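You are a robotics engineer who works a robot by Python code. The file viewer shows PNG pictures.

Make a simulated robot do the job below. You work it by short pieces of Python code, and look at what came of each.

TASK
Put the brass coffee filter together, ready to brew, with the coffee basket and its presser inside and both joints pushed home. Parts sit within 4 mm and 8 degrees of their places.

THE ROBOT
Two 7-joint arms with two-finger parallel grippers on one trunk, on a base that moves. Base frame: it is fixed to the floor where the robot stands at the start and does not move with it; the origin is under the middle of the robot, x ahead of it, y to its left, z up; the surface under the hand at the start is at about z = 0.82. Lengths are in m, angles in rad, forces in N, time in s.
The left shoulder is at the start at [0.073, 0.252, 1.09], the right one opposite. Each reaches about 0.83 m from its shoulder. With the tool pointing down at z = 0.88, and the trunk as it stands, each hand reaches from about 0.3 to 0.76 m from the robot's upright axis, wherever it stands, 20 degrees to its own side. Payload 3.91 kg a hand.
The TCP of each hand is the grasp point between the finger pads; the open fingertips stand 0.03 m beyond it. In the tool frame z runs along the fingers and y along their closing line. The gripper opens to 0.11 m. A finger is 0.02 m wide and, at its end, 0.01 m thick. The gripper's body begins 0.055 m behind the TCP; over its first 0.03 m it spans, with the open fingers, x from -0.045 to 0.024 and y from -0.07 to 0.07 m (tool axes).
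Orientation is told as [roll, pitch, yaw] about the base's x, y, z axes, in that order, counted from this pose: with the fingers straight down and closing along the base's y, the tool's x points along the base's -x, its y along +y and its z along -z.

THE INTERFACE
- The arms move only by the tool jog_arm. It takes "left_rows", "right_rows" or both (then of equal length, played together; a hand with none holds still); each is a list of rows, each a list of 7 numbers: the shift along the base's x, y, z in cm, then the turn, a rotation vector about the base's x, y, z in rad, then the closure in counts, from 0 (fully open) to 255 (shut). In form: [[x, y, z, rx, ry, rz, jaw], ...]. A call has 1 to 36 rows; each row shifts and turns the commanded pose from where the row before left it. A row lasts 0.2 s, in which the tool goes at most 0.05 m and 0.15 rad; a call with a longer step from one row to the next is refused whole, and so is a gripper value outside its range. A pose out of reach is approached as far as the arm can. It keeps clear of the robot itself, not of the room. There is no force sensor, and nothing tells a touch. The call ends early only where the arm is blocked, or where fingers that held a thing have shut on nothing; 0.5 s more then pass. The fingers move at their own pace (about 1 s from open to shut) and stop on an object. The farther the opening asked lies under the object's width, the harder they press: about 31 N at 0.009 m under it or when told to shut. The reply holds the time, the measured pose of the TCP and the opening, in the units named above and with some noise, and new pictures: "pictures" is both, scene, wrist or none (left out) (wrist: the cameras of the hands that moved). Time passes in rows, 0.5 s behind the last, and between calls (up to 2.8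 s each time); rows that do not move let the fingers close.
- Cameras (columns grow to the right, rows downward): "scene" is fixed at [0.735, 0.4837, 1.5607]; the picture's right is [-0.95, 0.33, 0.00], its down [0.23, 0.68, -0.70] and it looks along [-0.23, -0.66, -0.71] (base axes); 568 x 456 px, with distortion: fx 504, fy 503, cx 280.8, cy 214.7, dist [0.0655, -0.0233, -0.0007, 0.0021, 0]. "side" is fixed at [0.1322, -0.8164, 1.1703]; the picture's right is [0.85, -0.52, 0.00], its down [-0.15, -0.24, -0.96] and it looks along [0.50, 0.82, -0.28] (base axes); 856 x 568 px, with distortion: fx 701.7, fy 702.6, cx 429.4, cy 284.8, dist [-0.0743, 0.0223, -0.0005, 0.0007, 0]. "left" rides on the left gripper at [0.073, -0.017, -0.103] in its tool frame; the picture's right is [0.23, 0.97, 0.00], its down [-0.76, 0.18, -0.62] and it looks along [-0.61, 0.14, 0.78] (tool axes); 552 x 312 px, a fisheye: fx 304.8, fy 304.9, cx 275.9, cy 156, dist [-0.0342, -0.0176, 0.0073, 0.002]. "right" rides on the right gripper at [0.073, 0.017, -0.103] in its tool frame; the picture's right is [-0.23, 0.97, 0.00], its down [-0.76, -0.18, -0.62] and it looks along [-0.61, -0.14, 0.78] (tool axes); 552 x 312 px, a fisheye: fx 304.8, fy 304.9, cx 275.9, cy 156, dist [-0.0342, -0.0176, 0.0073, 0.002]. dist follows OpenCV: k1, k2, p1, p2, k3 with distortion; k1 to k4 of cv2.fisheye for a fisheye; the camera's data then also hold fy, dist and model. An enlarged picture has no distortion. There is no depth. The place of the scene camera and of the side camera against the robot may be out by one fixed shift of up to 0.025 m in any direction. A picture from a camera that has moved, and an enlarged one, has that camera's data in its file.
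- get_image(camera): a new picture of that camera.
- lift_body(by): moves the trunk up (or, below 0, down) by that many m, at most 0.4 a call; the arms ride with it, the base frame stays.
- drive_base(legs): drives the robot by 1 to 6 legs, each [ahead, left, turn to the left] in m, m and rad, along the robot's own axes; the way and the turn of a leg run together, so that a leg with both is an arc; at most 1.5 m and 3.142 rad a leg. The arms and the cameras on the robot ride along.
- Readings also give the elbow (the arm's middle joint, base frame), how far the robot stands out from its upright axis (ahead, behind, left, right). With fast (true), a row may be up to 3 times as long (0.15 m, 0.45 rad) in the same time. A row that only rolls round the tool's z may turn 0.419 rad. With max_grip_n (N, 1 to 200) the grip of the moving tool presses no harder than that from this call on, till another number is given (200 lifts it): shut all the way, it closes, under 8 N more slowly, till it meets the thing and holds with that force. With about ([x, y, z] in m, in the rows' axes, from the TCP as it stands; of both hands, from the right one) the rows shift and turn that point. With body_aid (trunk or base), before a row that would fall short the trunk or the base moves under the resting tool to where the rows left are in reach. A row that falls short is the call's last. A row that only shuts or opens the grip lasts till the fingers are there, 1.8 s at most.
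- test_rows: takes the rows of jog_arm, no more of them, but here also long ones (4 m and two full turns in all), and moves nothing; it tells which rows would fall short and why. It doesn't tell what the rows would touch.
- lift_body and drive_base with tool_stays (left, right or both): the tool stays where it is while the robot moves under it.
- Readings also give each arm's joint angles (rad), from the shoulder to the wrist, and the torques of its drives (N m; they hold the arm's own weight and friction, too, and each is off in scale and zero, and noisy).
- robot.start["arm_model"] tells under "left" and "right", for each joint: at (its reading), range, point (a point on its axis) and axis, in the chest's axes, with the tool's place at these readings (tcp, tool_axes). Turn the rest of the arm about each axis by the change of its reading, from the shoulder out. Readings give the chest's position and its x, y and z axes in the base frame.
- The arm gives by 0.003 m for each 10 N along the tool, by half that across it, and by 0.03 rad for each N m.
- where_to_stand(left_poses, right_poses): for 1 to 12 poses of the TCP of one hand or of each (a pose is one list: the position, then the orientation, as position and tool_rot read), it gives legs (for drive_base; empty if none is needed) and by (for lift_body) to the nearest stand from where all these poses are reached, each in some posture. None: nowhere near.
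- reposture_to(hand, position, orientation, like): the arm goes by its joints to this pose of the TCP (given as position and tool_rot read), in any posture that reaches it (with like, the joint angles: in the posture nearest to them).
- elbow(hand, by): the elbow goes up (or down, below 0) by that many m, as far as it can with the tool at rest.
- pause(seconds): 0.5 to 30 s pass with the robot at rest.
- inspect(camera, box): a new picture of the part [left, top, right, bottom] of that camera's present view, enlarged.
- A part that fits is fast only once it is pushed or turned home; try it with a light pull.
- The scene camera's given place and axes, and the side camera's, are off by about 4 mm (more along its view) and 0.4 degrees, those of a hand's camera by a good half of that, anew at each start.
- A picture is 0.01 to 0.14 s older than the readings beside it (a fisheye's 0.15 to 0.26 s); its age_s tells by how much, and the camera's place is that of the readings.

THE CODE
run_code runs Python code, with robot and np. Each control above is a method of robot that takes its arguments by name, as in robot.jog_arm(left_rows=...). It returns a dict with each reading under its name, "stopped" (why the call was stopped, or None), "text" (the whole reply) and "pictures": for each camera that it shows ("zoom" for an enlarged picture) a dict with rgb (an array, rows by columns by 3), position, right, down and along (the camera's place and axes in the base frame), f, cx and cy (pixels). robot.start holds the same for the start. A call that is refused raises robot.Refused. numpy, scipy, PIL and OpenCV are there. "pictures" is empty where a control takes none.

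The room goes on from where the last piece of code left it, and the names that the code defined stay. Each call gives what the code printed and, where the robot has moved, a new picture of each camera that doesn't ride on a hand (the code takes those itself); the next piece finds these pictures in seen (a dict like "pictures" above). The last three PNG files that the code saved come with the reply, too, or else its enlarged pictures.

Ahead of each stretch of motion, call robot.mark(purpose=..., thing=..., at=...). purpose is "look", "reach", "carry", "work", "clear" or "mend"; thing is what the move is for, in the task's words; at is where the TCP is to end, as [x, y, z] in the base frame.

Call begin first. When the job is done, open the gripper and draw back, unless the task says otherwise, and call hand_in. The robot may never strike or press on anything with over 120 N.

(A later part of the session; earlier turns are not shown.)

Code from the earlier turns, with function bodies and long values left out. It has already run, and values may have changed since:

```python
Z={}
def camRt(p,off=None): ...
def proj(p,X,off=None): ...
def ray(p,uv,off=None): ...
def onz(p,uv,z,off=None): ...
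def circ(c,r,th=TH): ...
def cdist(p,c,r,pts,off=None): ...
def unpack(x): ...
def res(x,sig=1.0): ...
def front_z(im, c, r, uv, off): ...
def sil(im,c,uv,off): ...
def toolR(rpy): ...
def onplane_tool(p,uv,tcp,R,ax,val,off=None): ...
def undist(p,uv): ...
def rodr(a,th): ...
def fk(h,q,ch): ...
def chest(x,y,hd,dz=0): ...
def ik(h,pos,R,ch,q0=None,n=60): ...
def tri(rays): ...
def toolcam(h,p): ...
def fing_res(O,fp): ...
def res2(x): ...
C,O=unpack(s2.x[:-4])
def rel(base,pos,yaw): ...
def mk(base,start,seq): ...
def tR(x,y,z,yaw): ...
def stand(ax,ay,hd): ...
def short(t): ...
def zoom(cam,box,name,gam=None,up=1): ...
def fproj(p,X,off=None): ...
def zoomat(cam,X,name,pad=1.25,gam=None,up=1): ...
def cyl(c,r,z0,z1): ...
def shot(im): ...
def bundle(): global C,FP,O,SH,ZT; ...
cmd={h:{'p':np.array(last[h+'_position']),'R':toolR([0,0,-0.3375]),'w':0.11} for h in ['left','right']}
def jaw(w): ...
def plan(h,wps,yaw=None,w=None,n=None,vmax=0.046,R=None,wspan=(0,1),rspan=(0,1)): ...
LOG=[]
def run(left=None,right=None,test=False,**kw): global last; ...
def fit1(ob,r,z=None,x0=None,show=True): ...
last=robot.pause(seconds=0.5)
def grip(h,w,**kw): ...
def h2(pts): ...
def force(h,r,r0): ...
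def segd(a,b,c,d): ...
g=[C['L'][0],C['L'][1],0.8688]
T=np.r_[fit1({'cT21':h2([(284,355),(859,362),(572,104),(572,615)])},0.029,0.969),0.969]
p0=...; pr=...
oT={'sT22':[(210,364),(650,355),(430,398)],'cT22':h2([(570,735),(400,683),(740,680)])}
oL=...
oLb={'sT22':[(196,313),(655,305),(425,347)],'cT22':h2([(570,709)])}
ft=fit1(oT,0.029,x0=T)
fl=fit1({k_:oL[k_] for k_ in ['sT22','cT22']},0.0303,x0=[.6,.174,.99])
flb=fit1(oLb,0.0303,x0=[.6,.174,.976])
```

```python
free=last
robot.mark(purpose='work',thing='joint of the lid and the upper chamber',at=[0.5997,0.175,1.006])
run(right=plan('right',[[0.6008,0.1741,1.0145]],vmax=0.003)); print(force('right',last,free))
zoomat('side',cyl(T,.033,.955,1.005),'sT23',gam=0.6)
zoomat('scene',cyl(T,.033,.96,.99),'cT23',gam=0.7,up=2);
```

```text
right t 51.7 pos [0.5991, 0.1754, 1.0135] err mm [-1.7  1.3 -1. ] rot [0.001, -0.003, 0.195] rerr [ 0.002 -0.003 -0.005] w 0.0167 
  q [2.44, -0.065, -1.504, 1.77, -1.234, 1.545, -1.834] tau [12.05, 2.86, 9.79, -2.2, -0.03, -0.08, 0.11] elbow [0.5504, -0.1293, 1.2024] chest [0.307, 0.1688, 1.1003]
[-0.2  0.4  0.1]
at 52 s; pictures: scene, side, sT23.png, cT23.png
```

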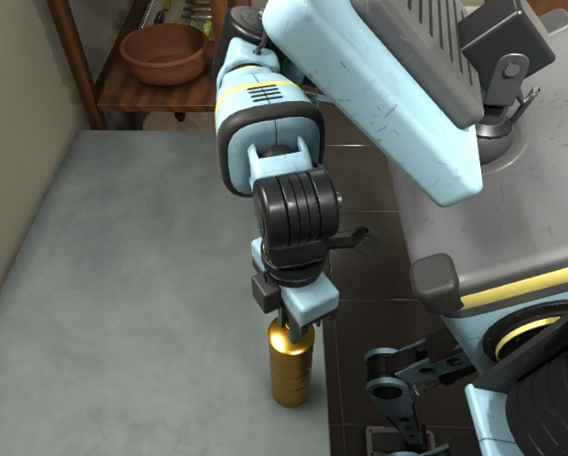

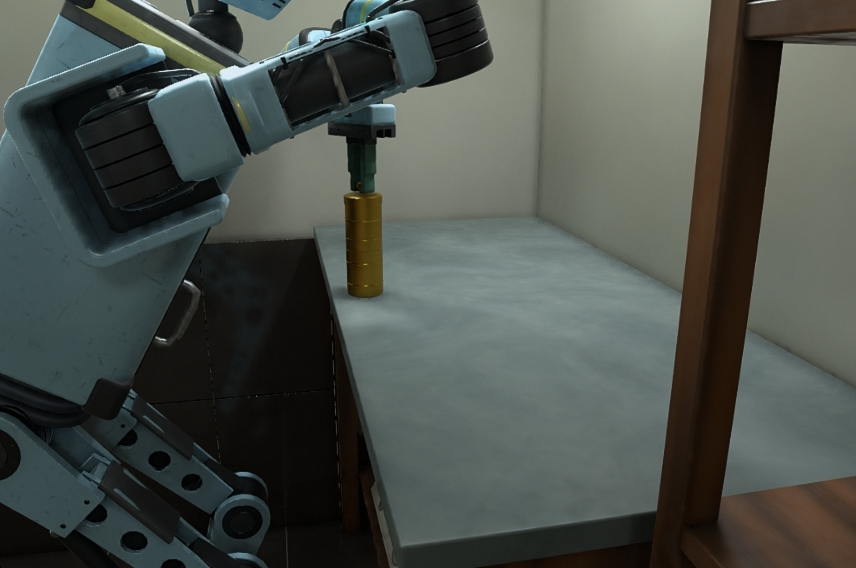

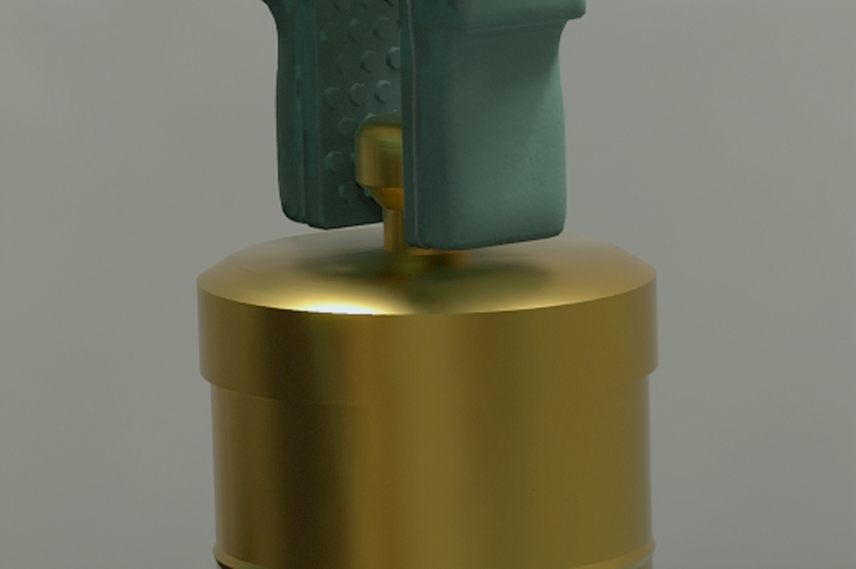

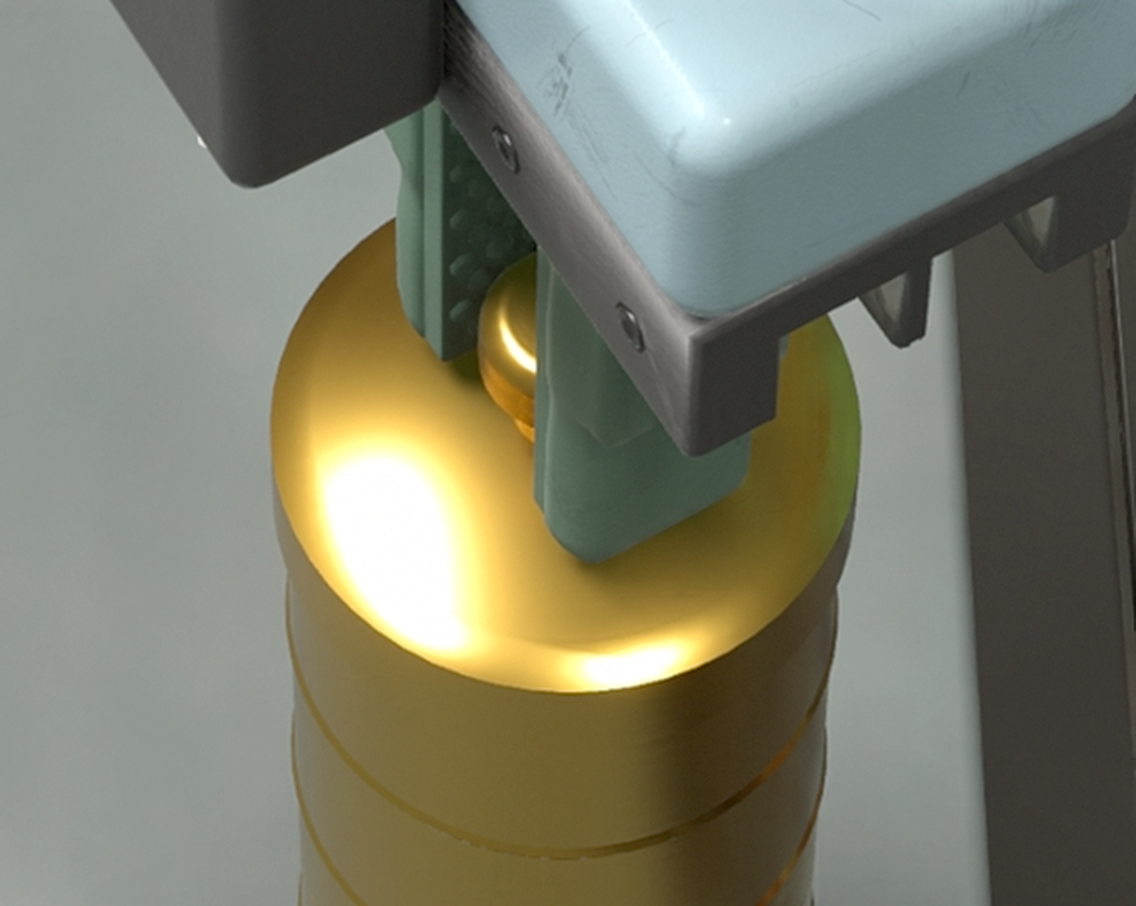

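```python
run(right=plan('right',[[0.6009,0.1741,1.0045]],vmax=0.003)); print(force('right',last,free))
zoomat('side',cyl(T,.033,.955,1.005),'sT24',gam=0.6);
```

```text
right t 53.0 pos [0.6003, 0.1748, 1.0057] err mm [-0.6  0.7  1.2] rot [0.001, -0.003, 0.195] rerr [ 0.002 -0.003 -0.005] w 0.0167 
  q [2.428, -0.063, -1.518, 1.778, -1.25, 1.532, -1.829] tau [10.9, 2.84, 8.56, -1.41, -0.14, -0.26, 0.07] elbow [0.5519, -0.1294, 1.1963] chest [0.3068, 0.1688, 1.1003]
[ 0.3  0.9 -4.1]
at 53 s; pictures: scene, side, sT24.png
```

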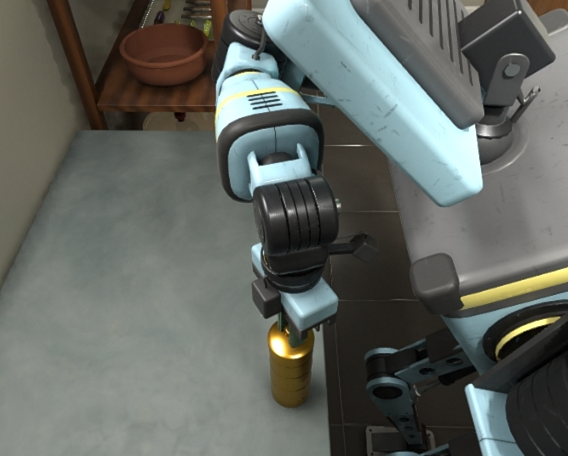

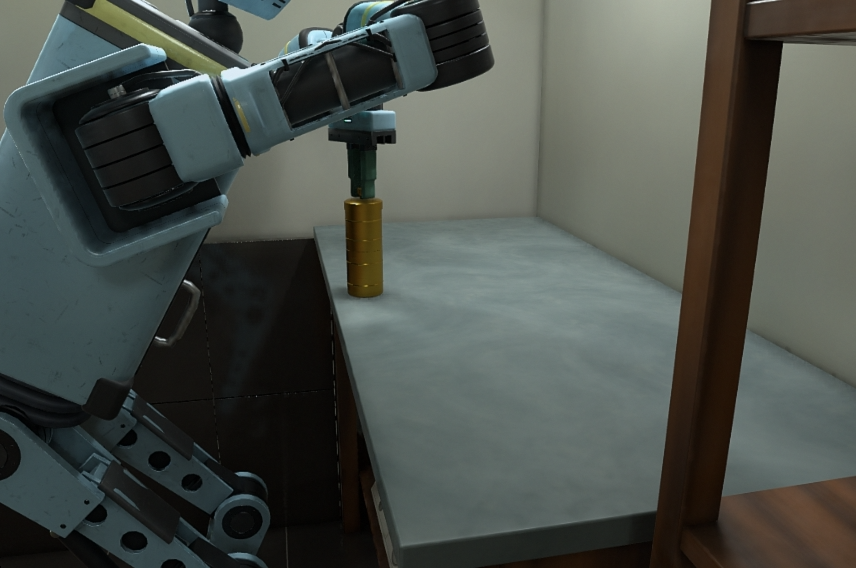

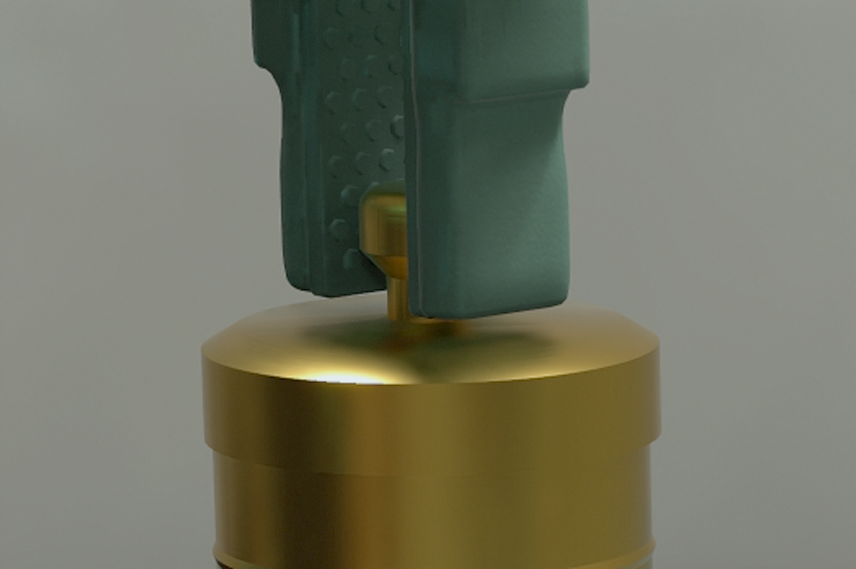

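```python
run(right=plan('right',[[0.6009,0.1741,0.9950]],vmax=0.004)); print(force('right',last,free))
zoomat('side',cyl(T,.033,.955,1.005),'sT25',gam=0.6);
```

```text
right t 54.1 pos [0.5994, 0.1743, 1.0045] err mm [-1.5  0.2  9.5] rot [0.001, -0.013, 0.195] rerr [ 0.004 -0.013 -0.005] w 0.0167 
  q [2.424, -0.063, -1.518, 1.784, -1.258, 1.529, -1.826] tau [6.51, 0.25, 0.99, 0.25, -0.14, -0.69, 0.11] elbow [0.5544, -0.1299, 1.1987] chest [0.3065, 0.1676, 1.1013]
[  1.3   2.5 -25.6]
at 54 s; pictures: scene, side, sT25.png
```

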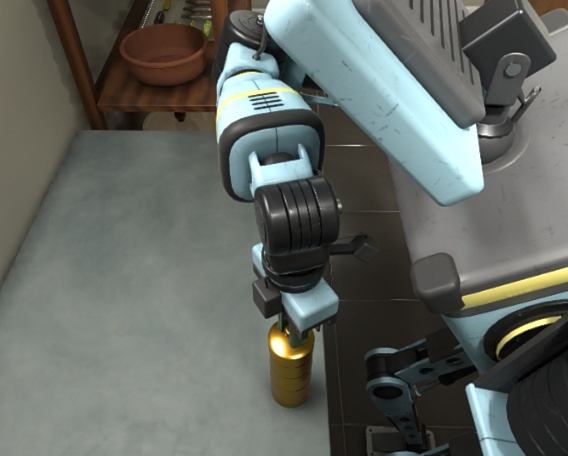

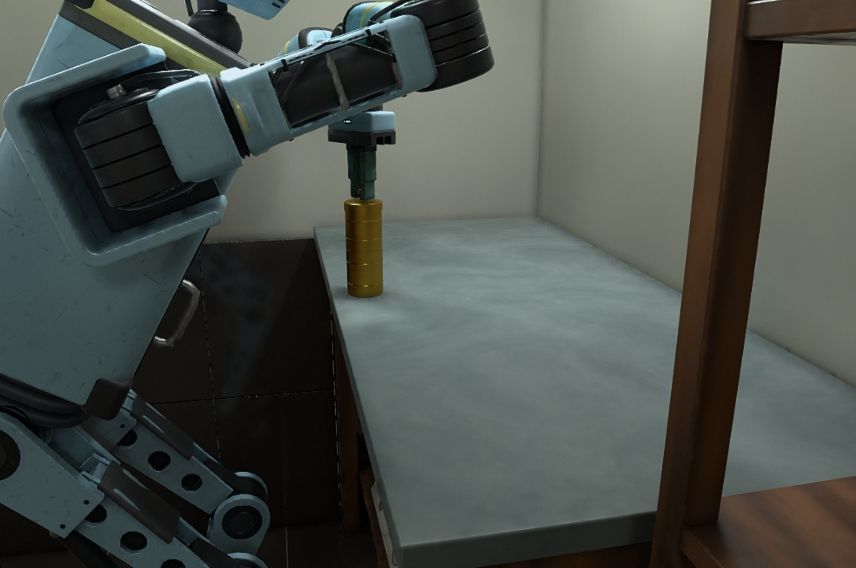

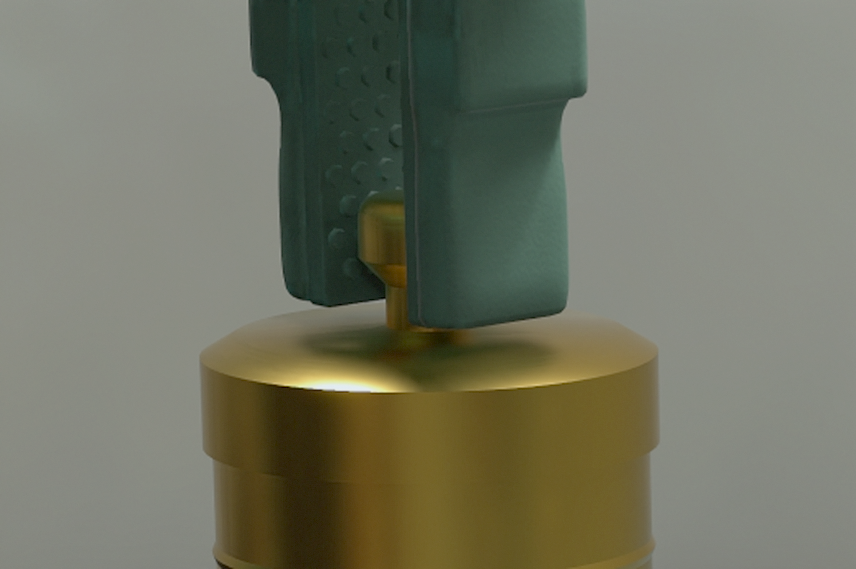

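```python
robot.mark(purpose='work',thing='joint of the lid and the upper chamber (light pull)',at=[0.600,0.1745,1.010])
run(right=plan('right',[[0.6007,0.1741,1.0105]],vmax=0.006)); print(force('right',last,free))
zoomat('side',cyl(T,.033,.955,1.005),'sT26',gam=0.6);zoomat('side',cyl(T,.033,.83,.99),'sT26b',gam=0.6);
```

```text
right t 55.3 pos [0.5997, 0.1739, 1.0093] err mm [-1.  -0.2 -1.2] rot [0.001, -0.004, 0.197] rerr [ 0.002 -0.004 -0.003] w 0.0167 
  q [2.429, -0.065, -1.51, 1.777, -1.246, 1.541, -1.829] tau [12.53, 3.12, 11.16, -1.72, 0.02, -0.01, 0.12] elbow [0.5515, -0.1319, 1.1972] chest [0.3075, 0.1692, 1.0996]
[-1.   0.2  3.3]
at 55 s; pictures: scene, side, sT26.png, sT26b.png
```

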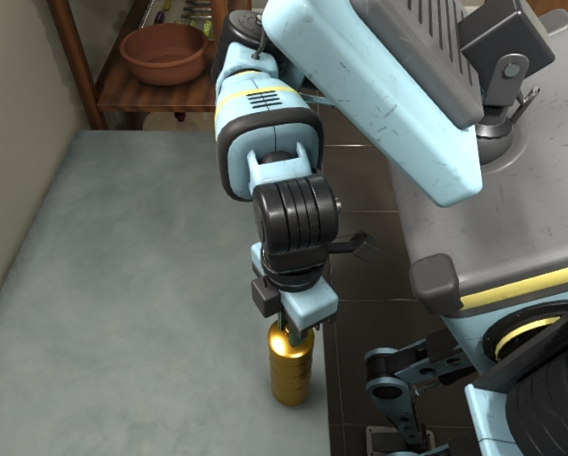

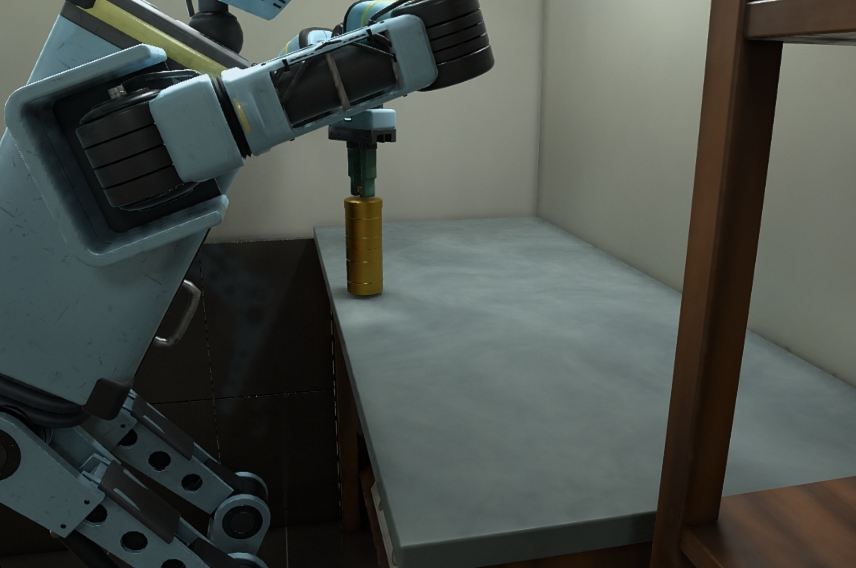

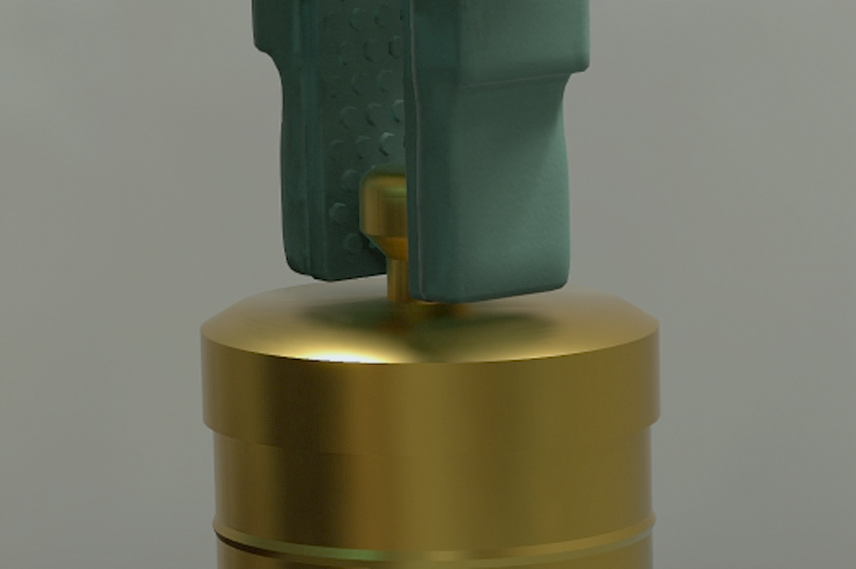

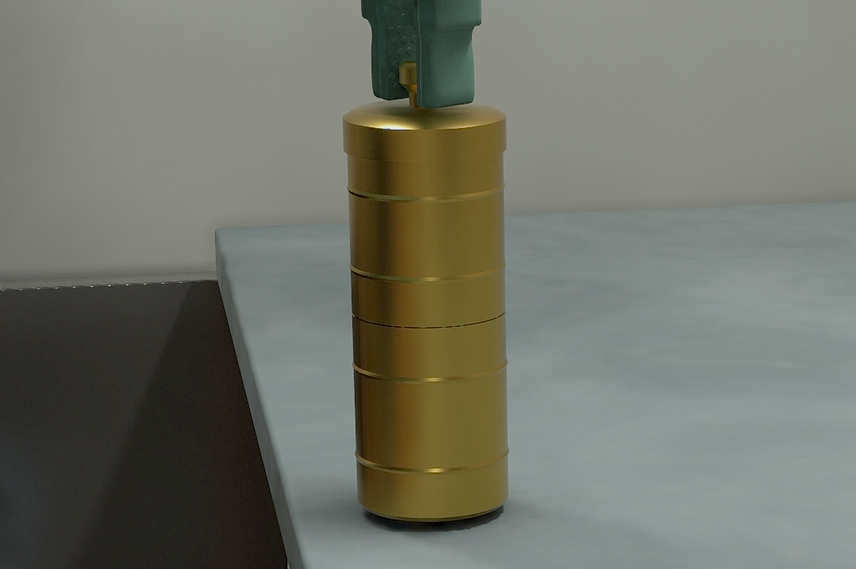

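```python
robot.mark(purpose='carry',thing='brass coffee filter',at=[0.600,0.1741,1.0045])
run(right=plan('right',[[0.6007,0.1741,1.0038]],vmax=0.0035)); print(force('right',last,free))
end=[0.60,0.06,1.07]
robot.mark(purpose='clear',thing='brass coffee filter',at=end)
grip('right',0.05)
p0=cmd['right']['p']
pr=plan('right',[p0+[0,0,0.035],p0+[0,-0.003,0.06],end],yaw=0.05,w=0.11,vmax=0.035,rspan=(0.3,1))
if last['right_grip_width']>0.04 and run(right=pr,test=True):
    run(right=pr)
    zoomat('side',cyl(T,.033,.955,1.005),'sT27',gam=0.6);zoomat('side',cyl(T,.033,.83,.99),'sT27b',gam=0.6);zoomat('scene',cyl(T,.033,.83,.99),'cT27',gam=0.7)
```

```text
right t 56.3 pos [0.6002, 0.1735, 1.0054] err mm [-0.5 -0.6  1.6] rot [0.001, -0.006, 0.197] rerr [ 0.002 -0.006 -0.003] w 0.0167 
  q [2.423, -0.065, -1.517, 1.782, -1.257, 1.534, -1.826] tau [11.3, 3.0, 9.05, -1.39, -0.03, -0.21, 0.07] elbow [0.5517, -0.1321, 1.1973] chest [0.3072, 0.1691, 1.0997]
[-0.2  0.6 -2.5]
right t 57.1 pos [0.5997, 0.1736, 1.0029] err mm [-1.  -0.5 -0.9] rot [0.001, -0.006, 0.197] rerr [ 0.002 -0.006 -0.003] w 0.0503 
  q [2.419, -0.063, -1.518, 1.784, -1.26, 1.531, -1.824] tau [11.72, 2.28, 10.02, -1.6, 0.07, -0.06, 0.09] elbow [0.5537, -0.1296, 1.1962] chest [0.3074, 0.1692, 1.0997]
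8 rows every row is in reach
right t 59.0 pos [0.599, 0.0598, 1.0699] err mm [-1.  -0.2 -0.1] rot [0.004, -0.004, 0.052] rerr [ 0.004 -0.004  0.002] w 0.1102 
  q [2.496, 0.271, -1.433, 1.909, -1.133, 1.658, -1.845] tau [11.92, 0.74, 9.35, -2.44, 0.13, 0.07, 0.09] elbow [0.5023, -0.2301, 1.2206] chest [0.3081, 0.1685, 1.0998]
at 59 s; pictures: scene, side, sT27.png, sT27b.png, cT27.png
```

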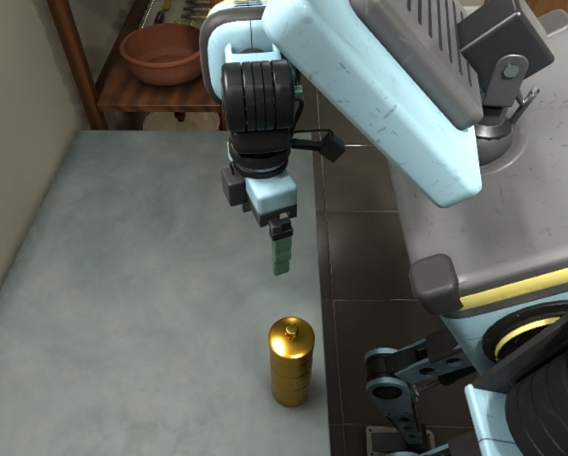

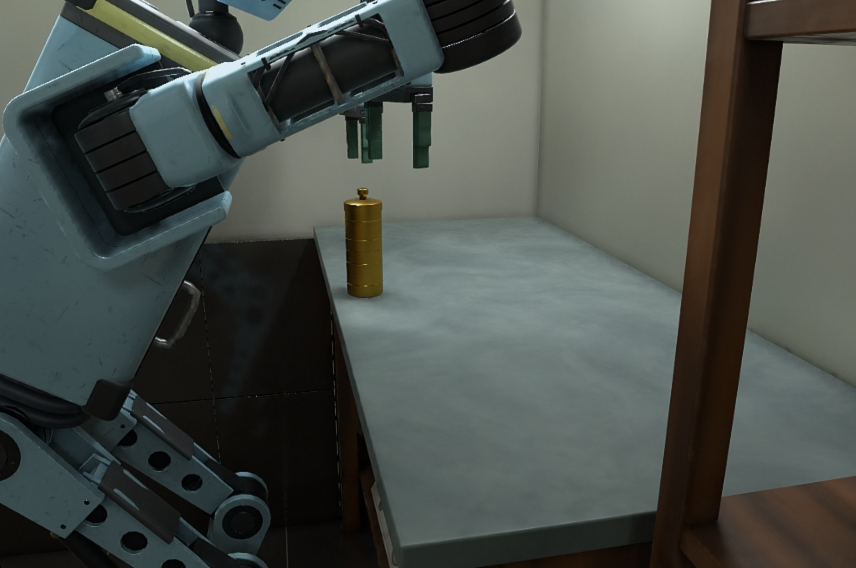

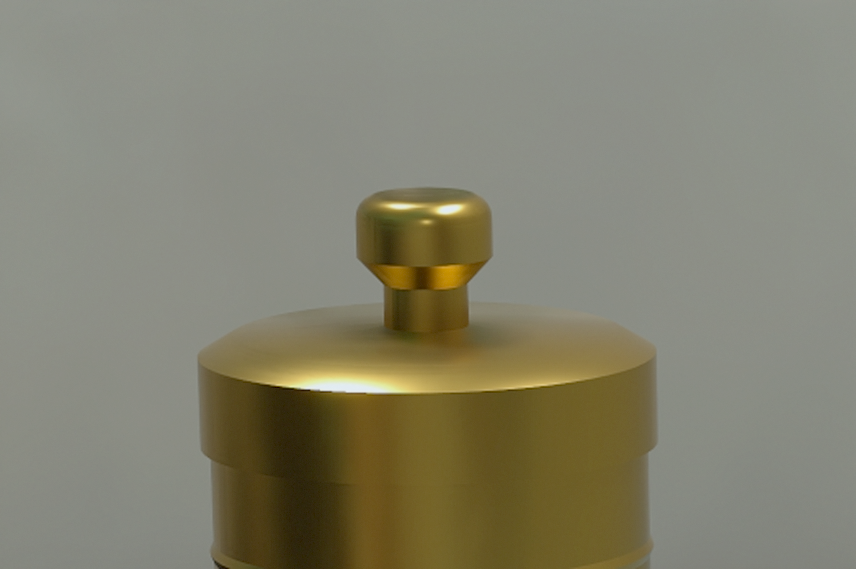

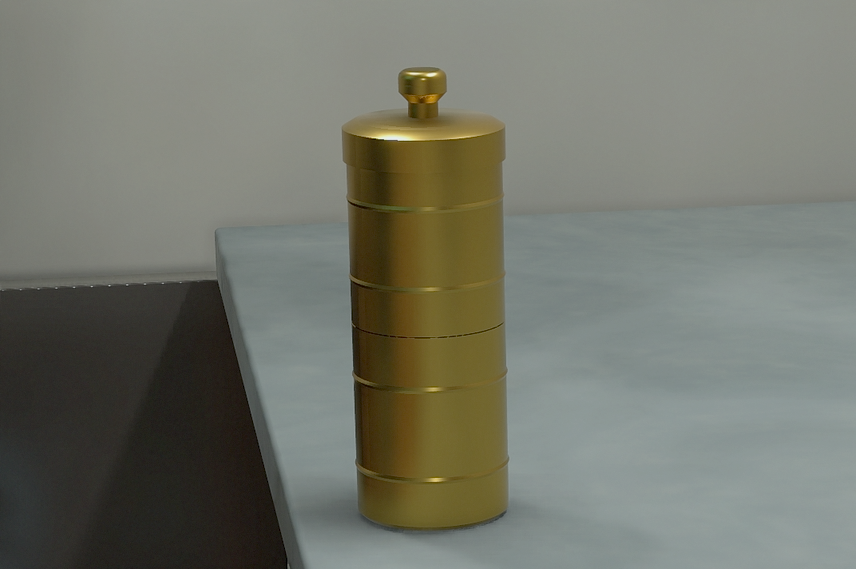

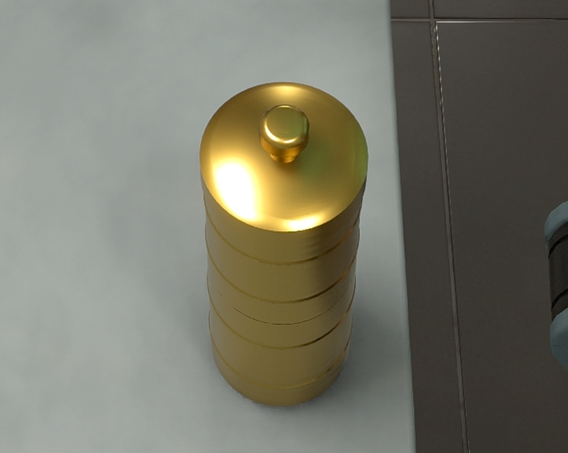

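Request:
hand_in()

```text
Handed in.
```

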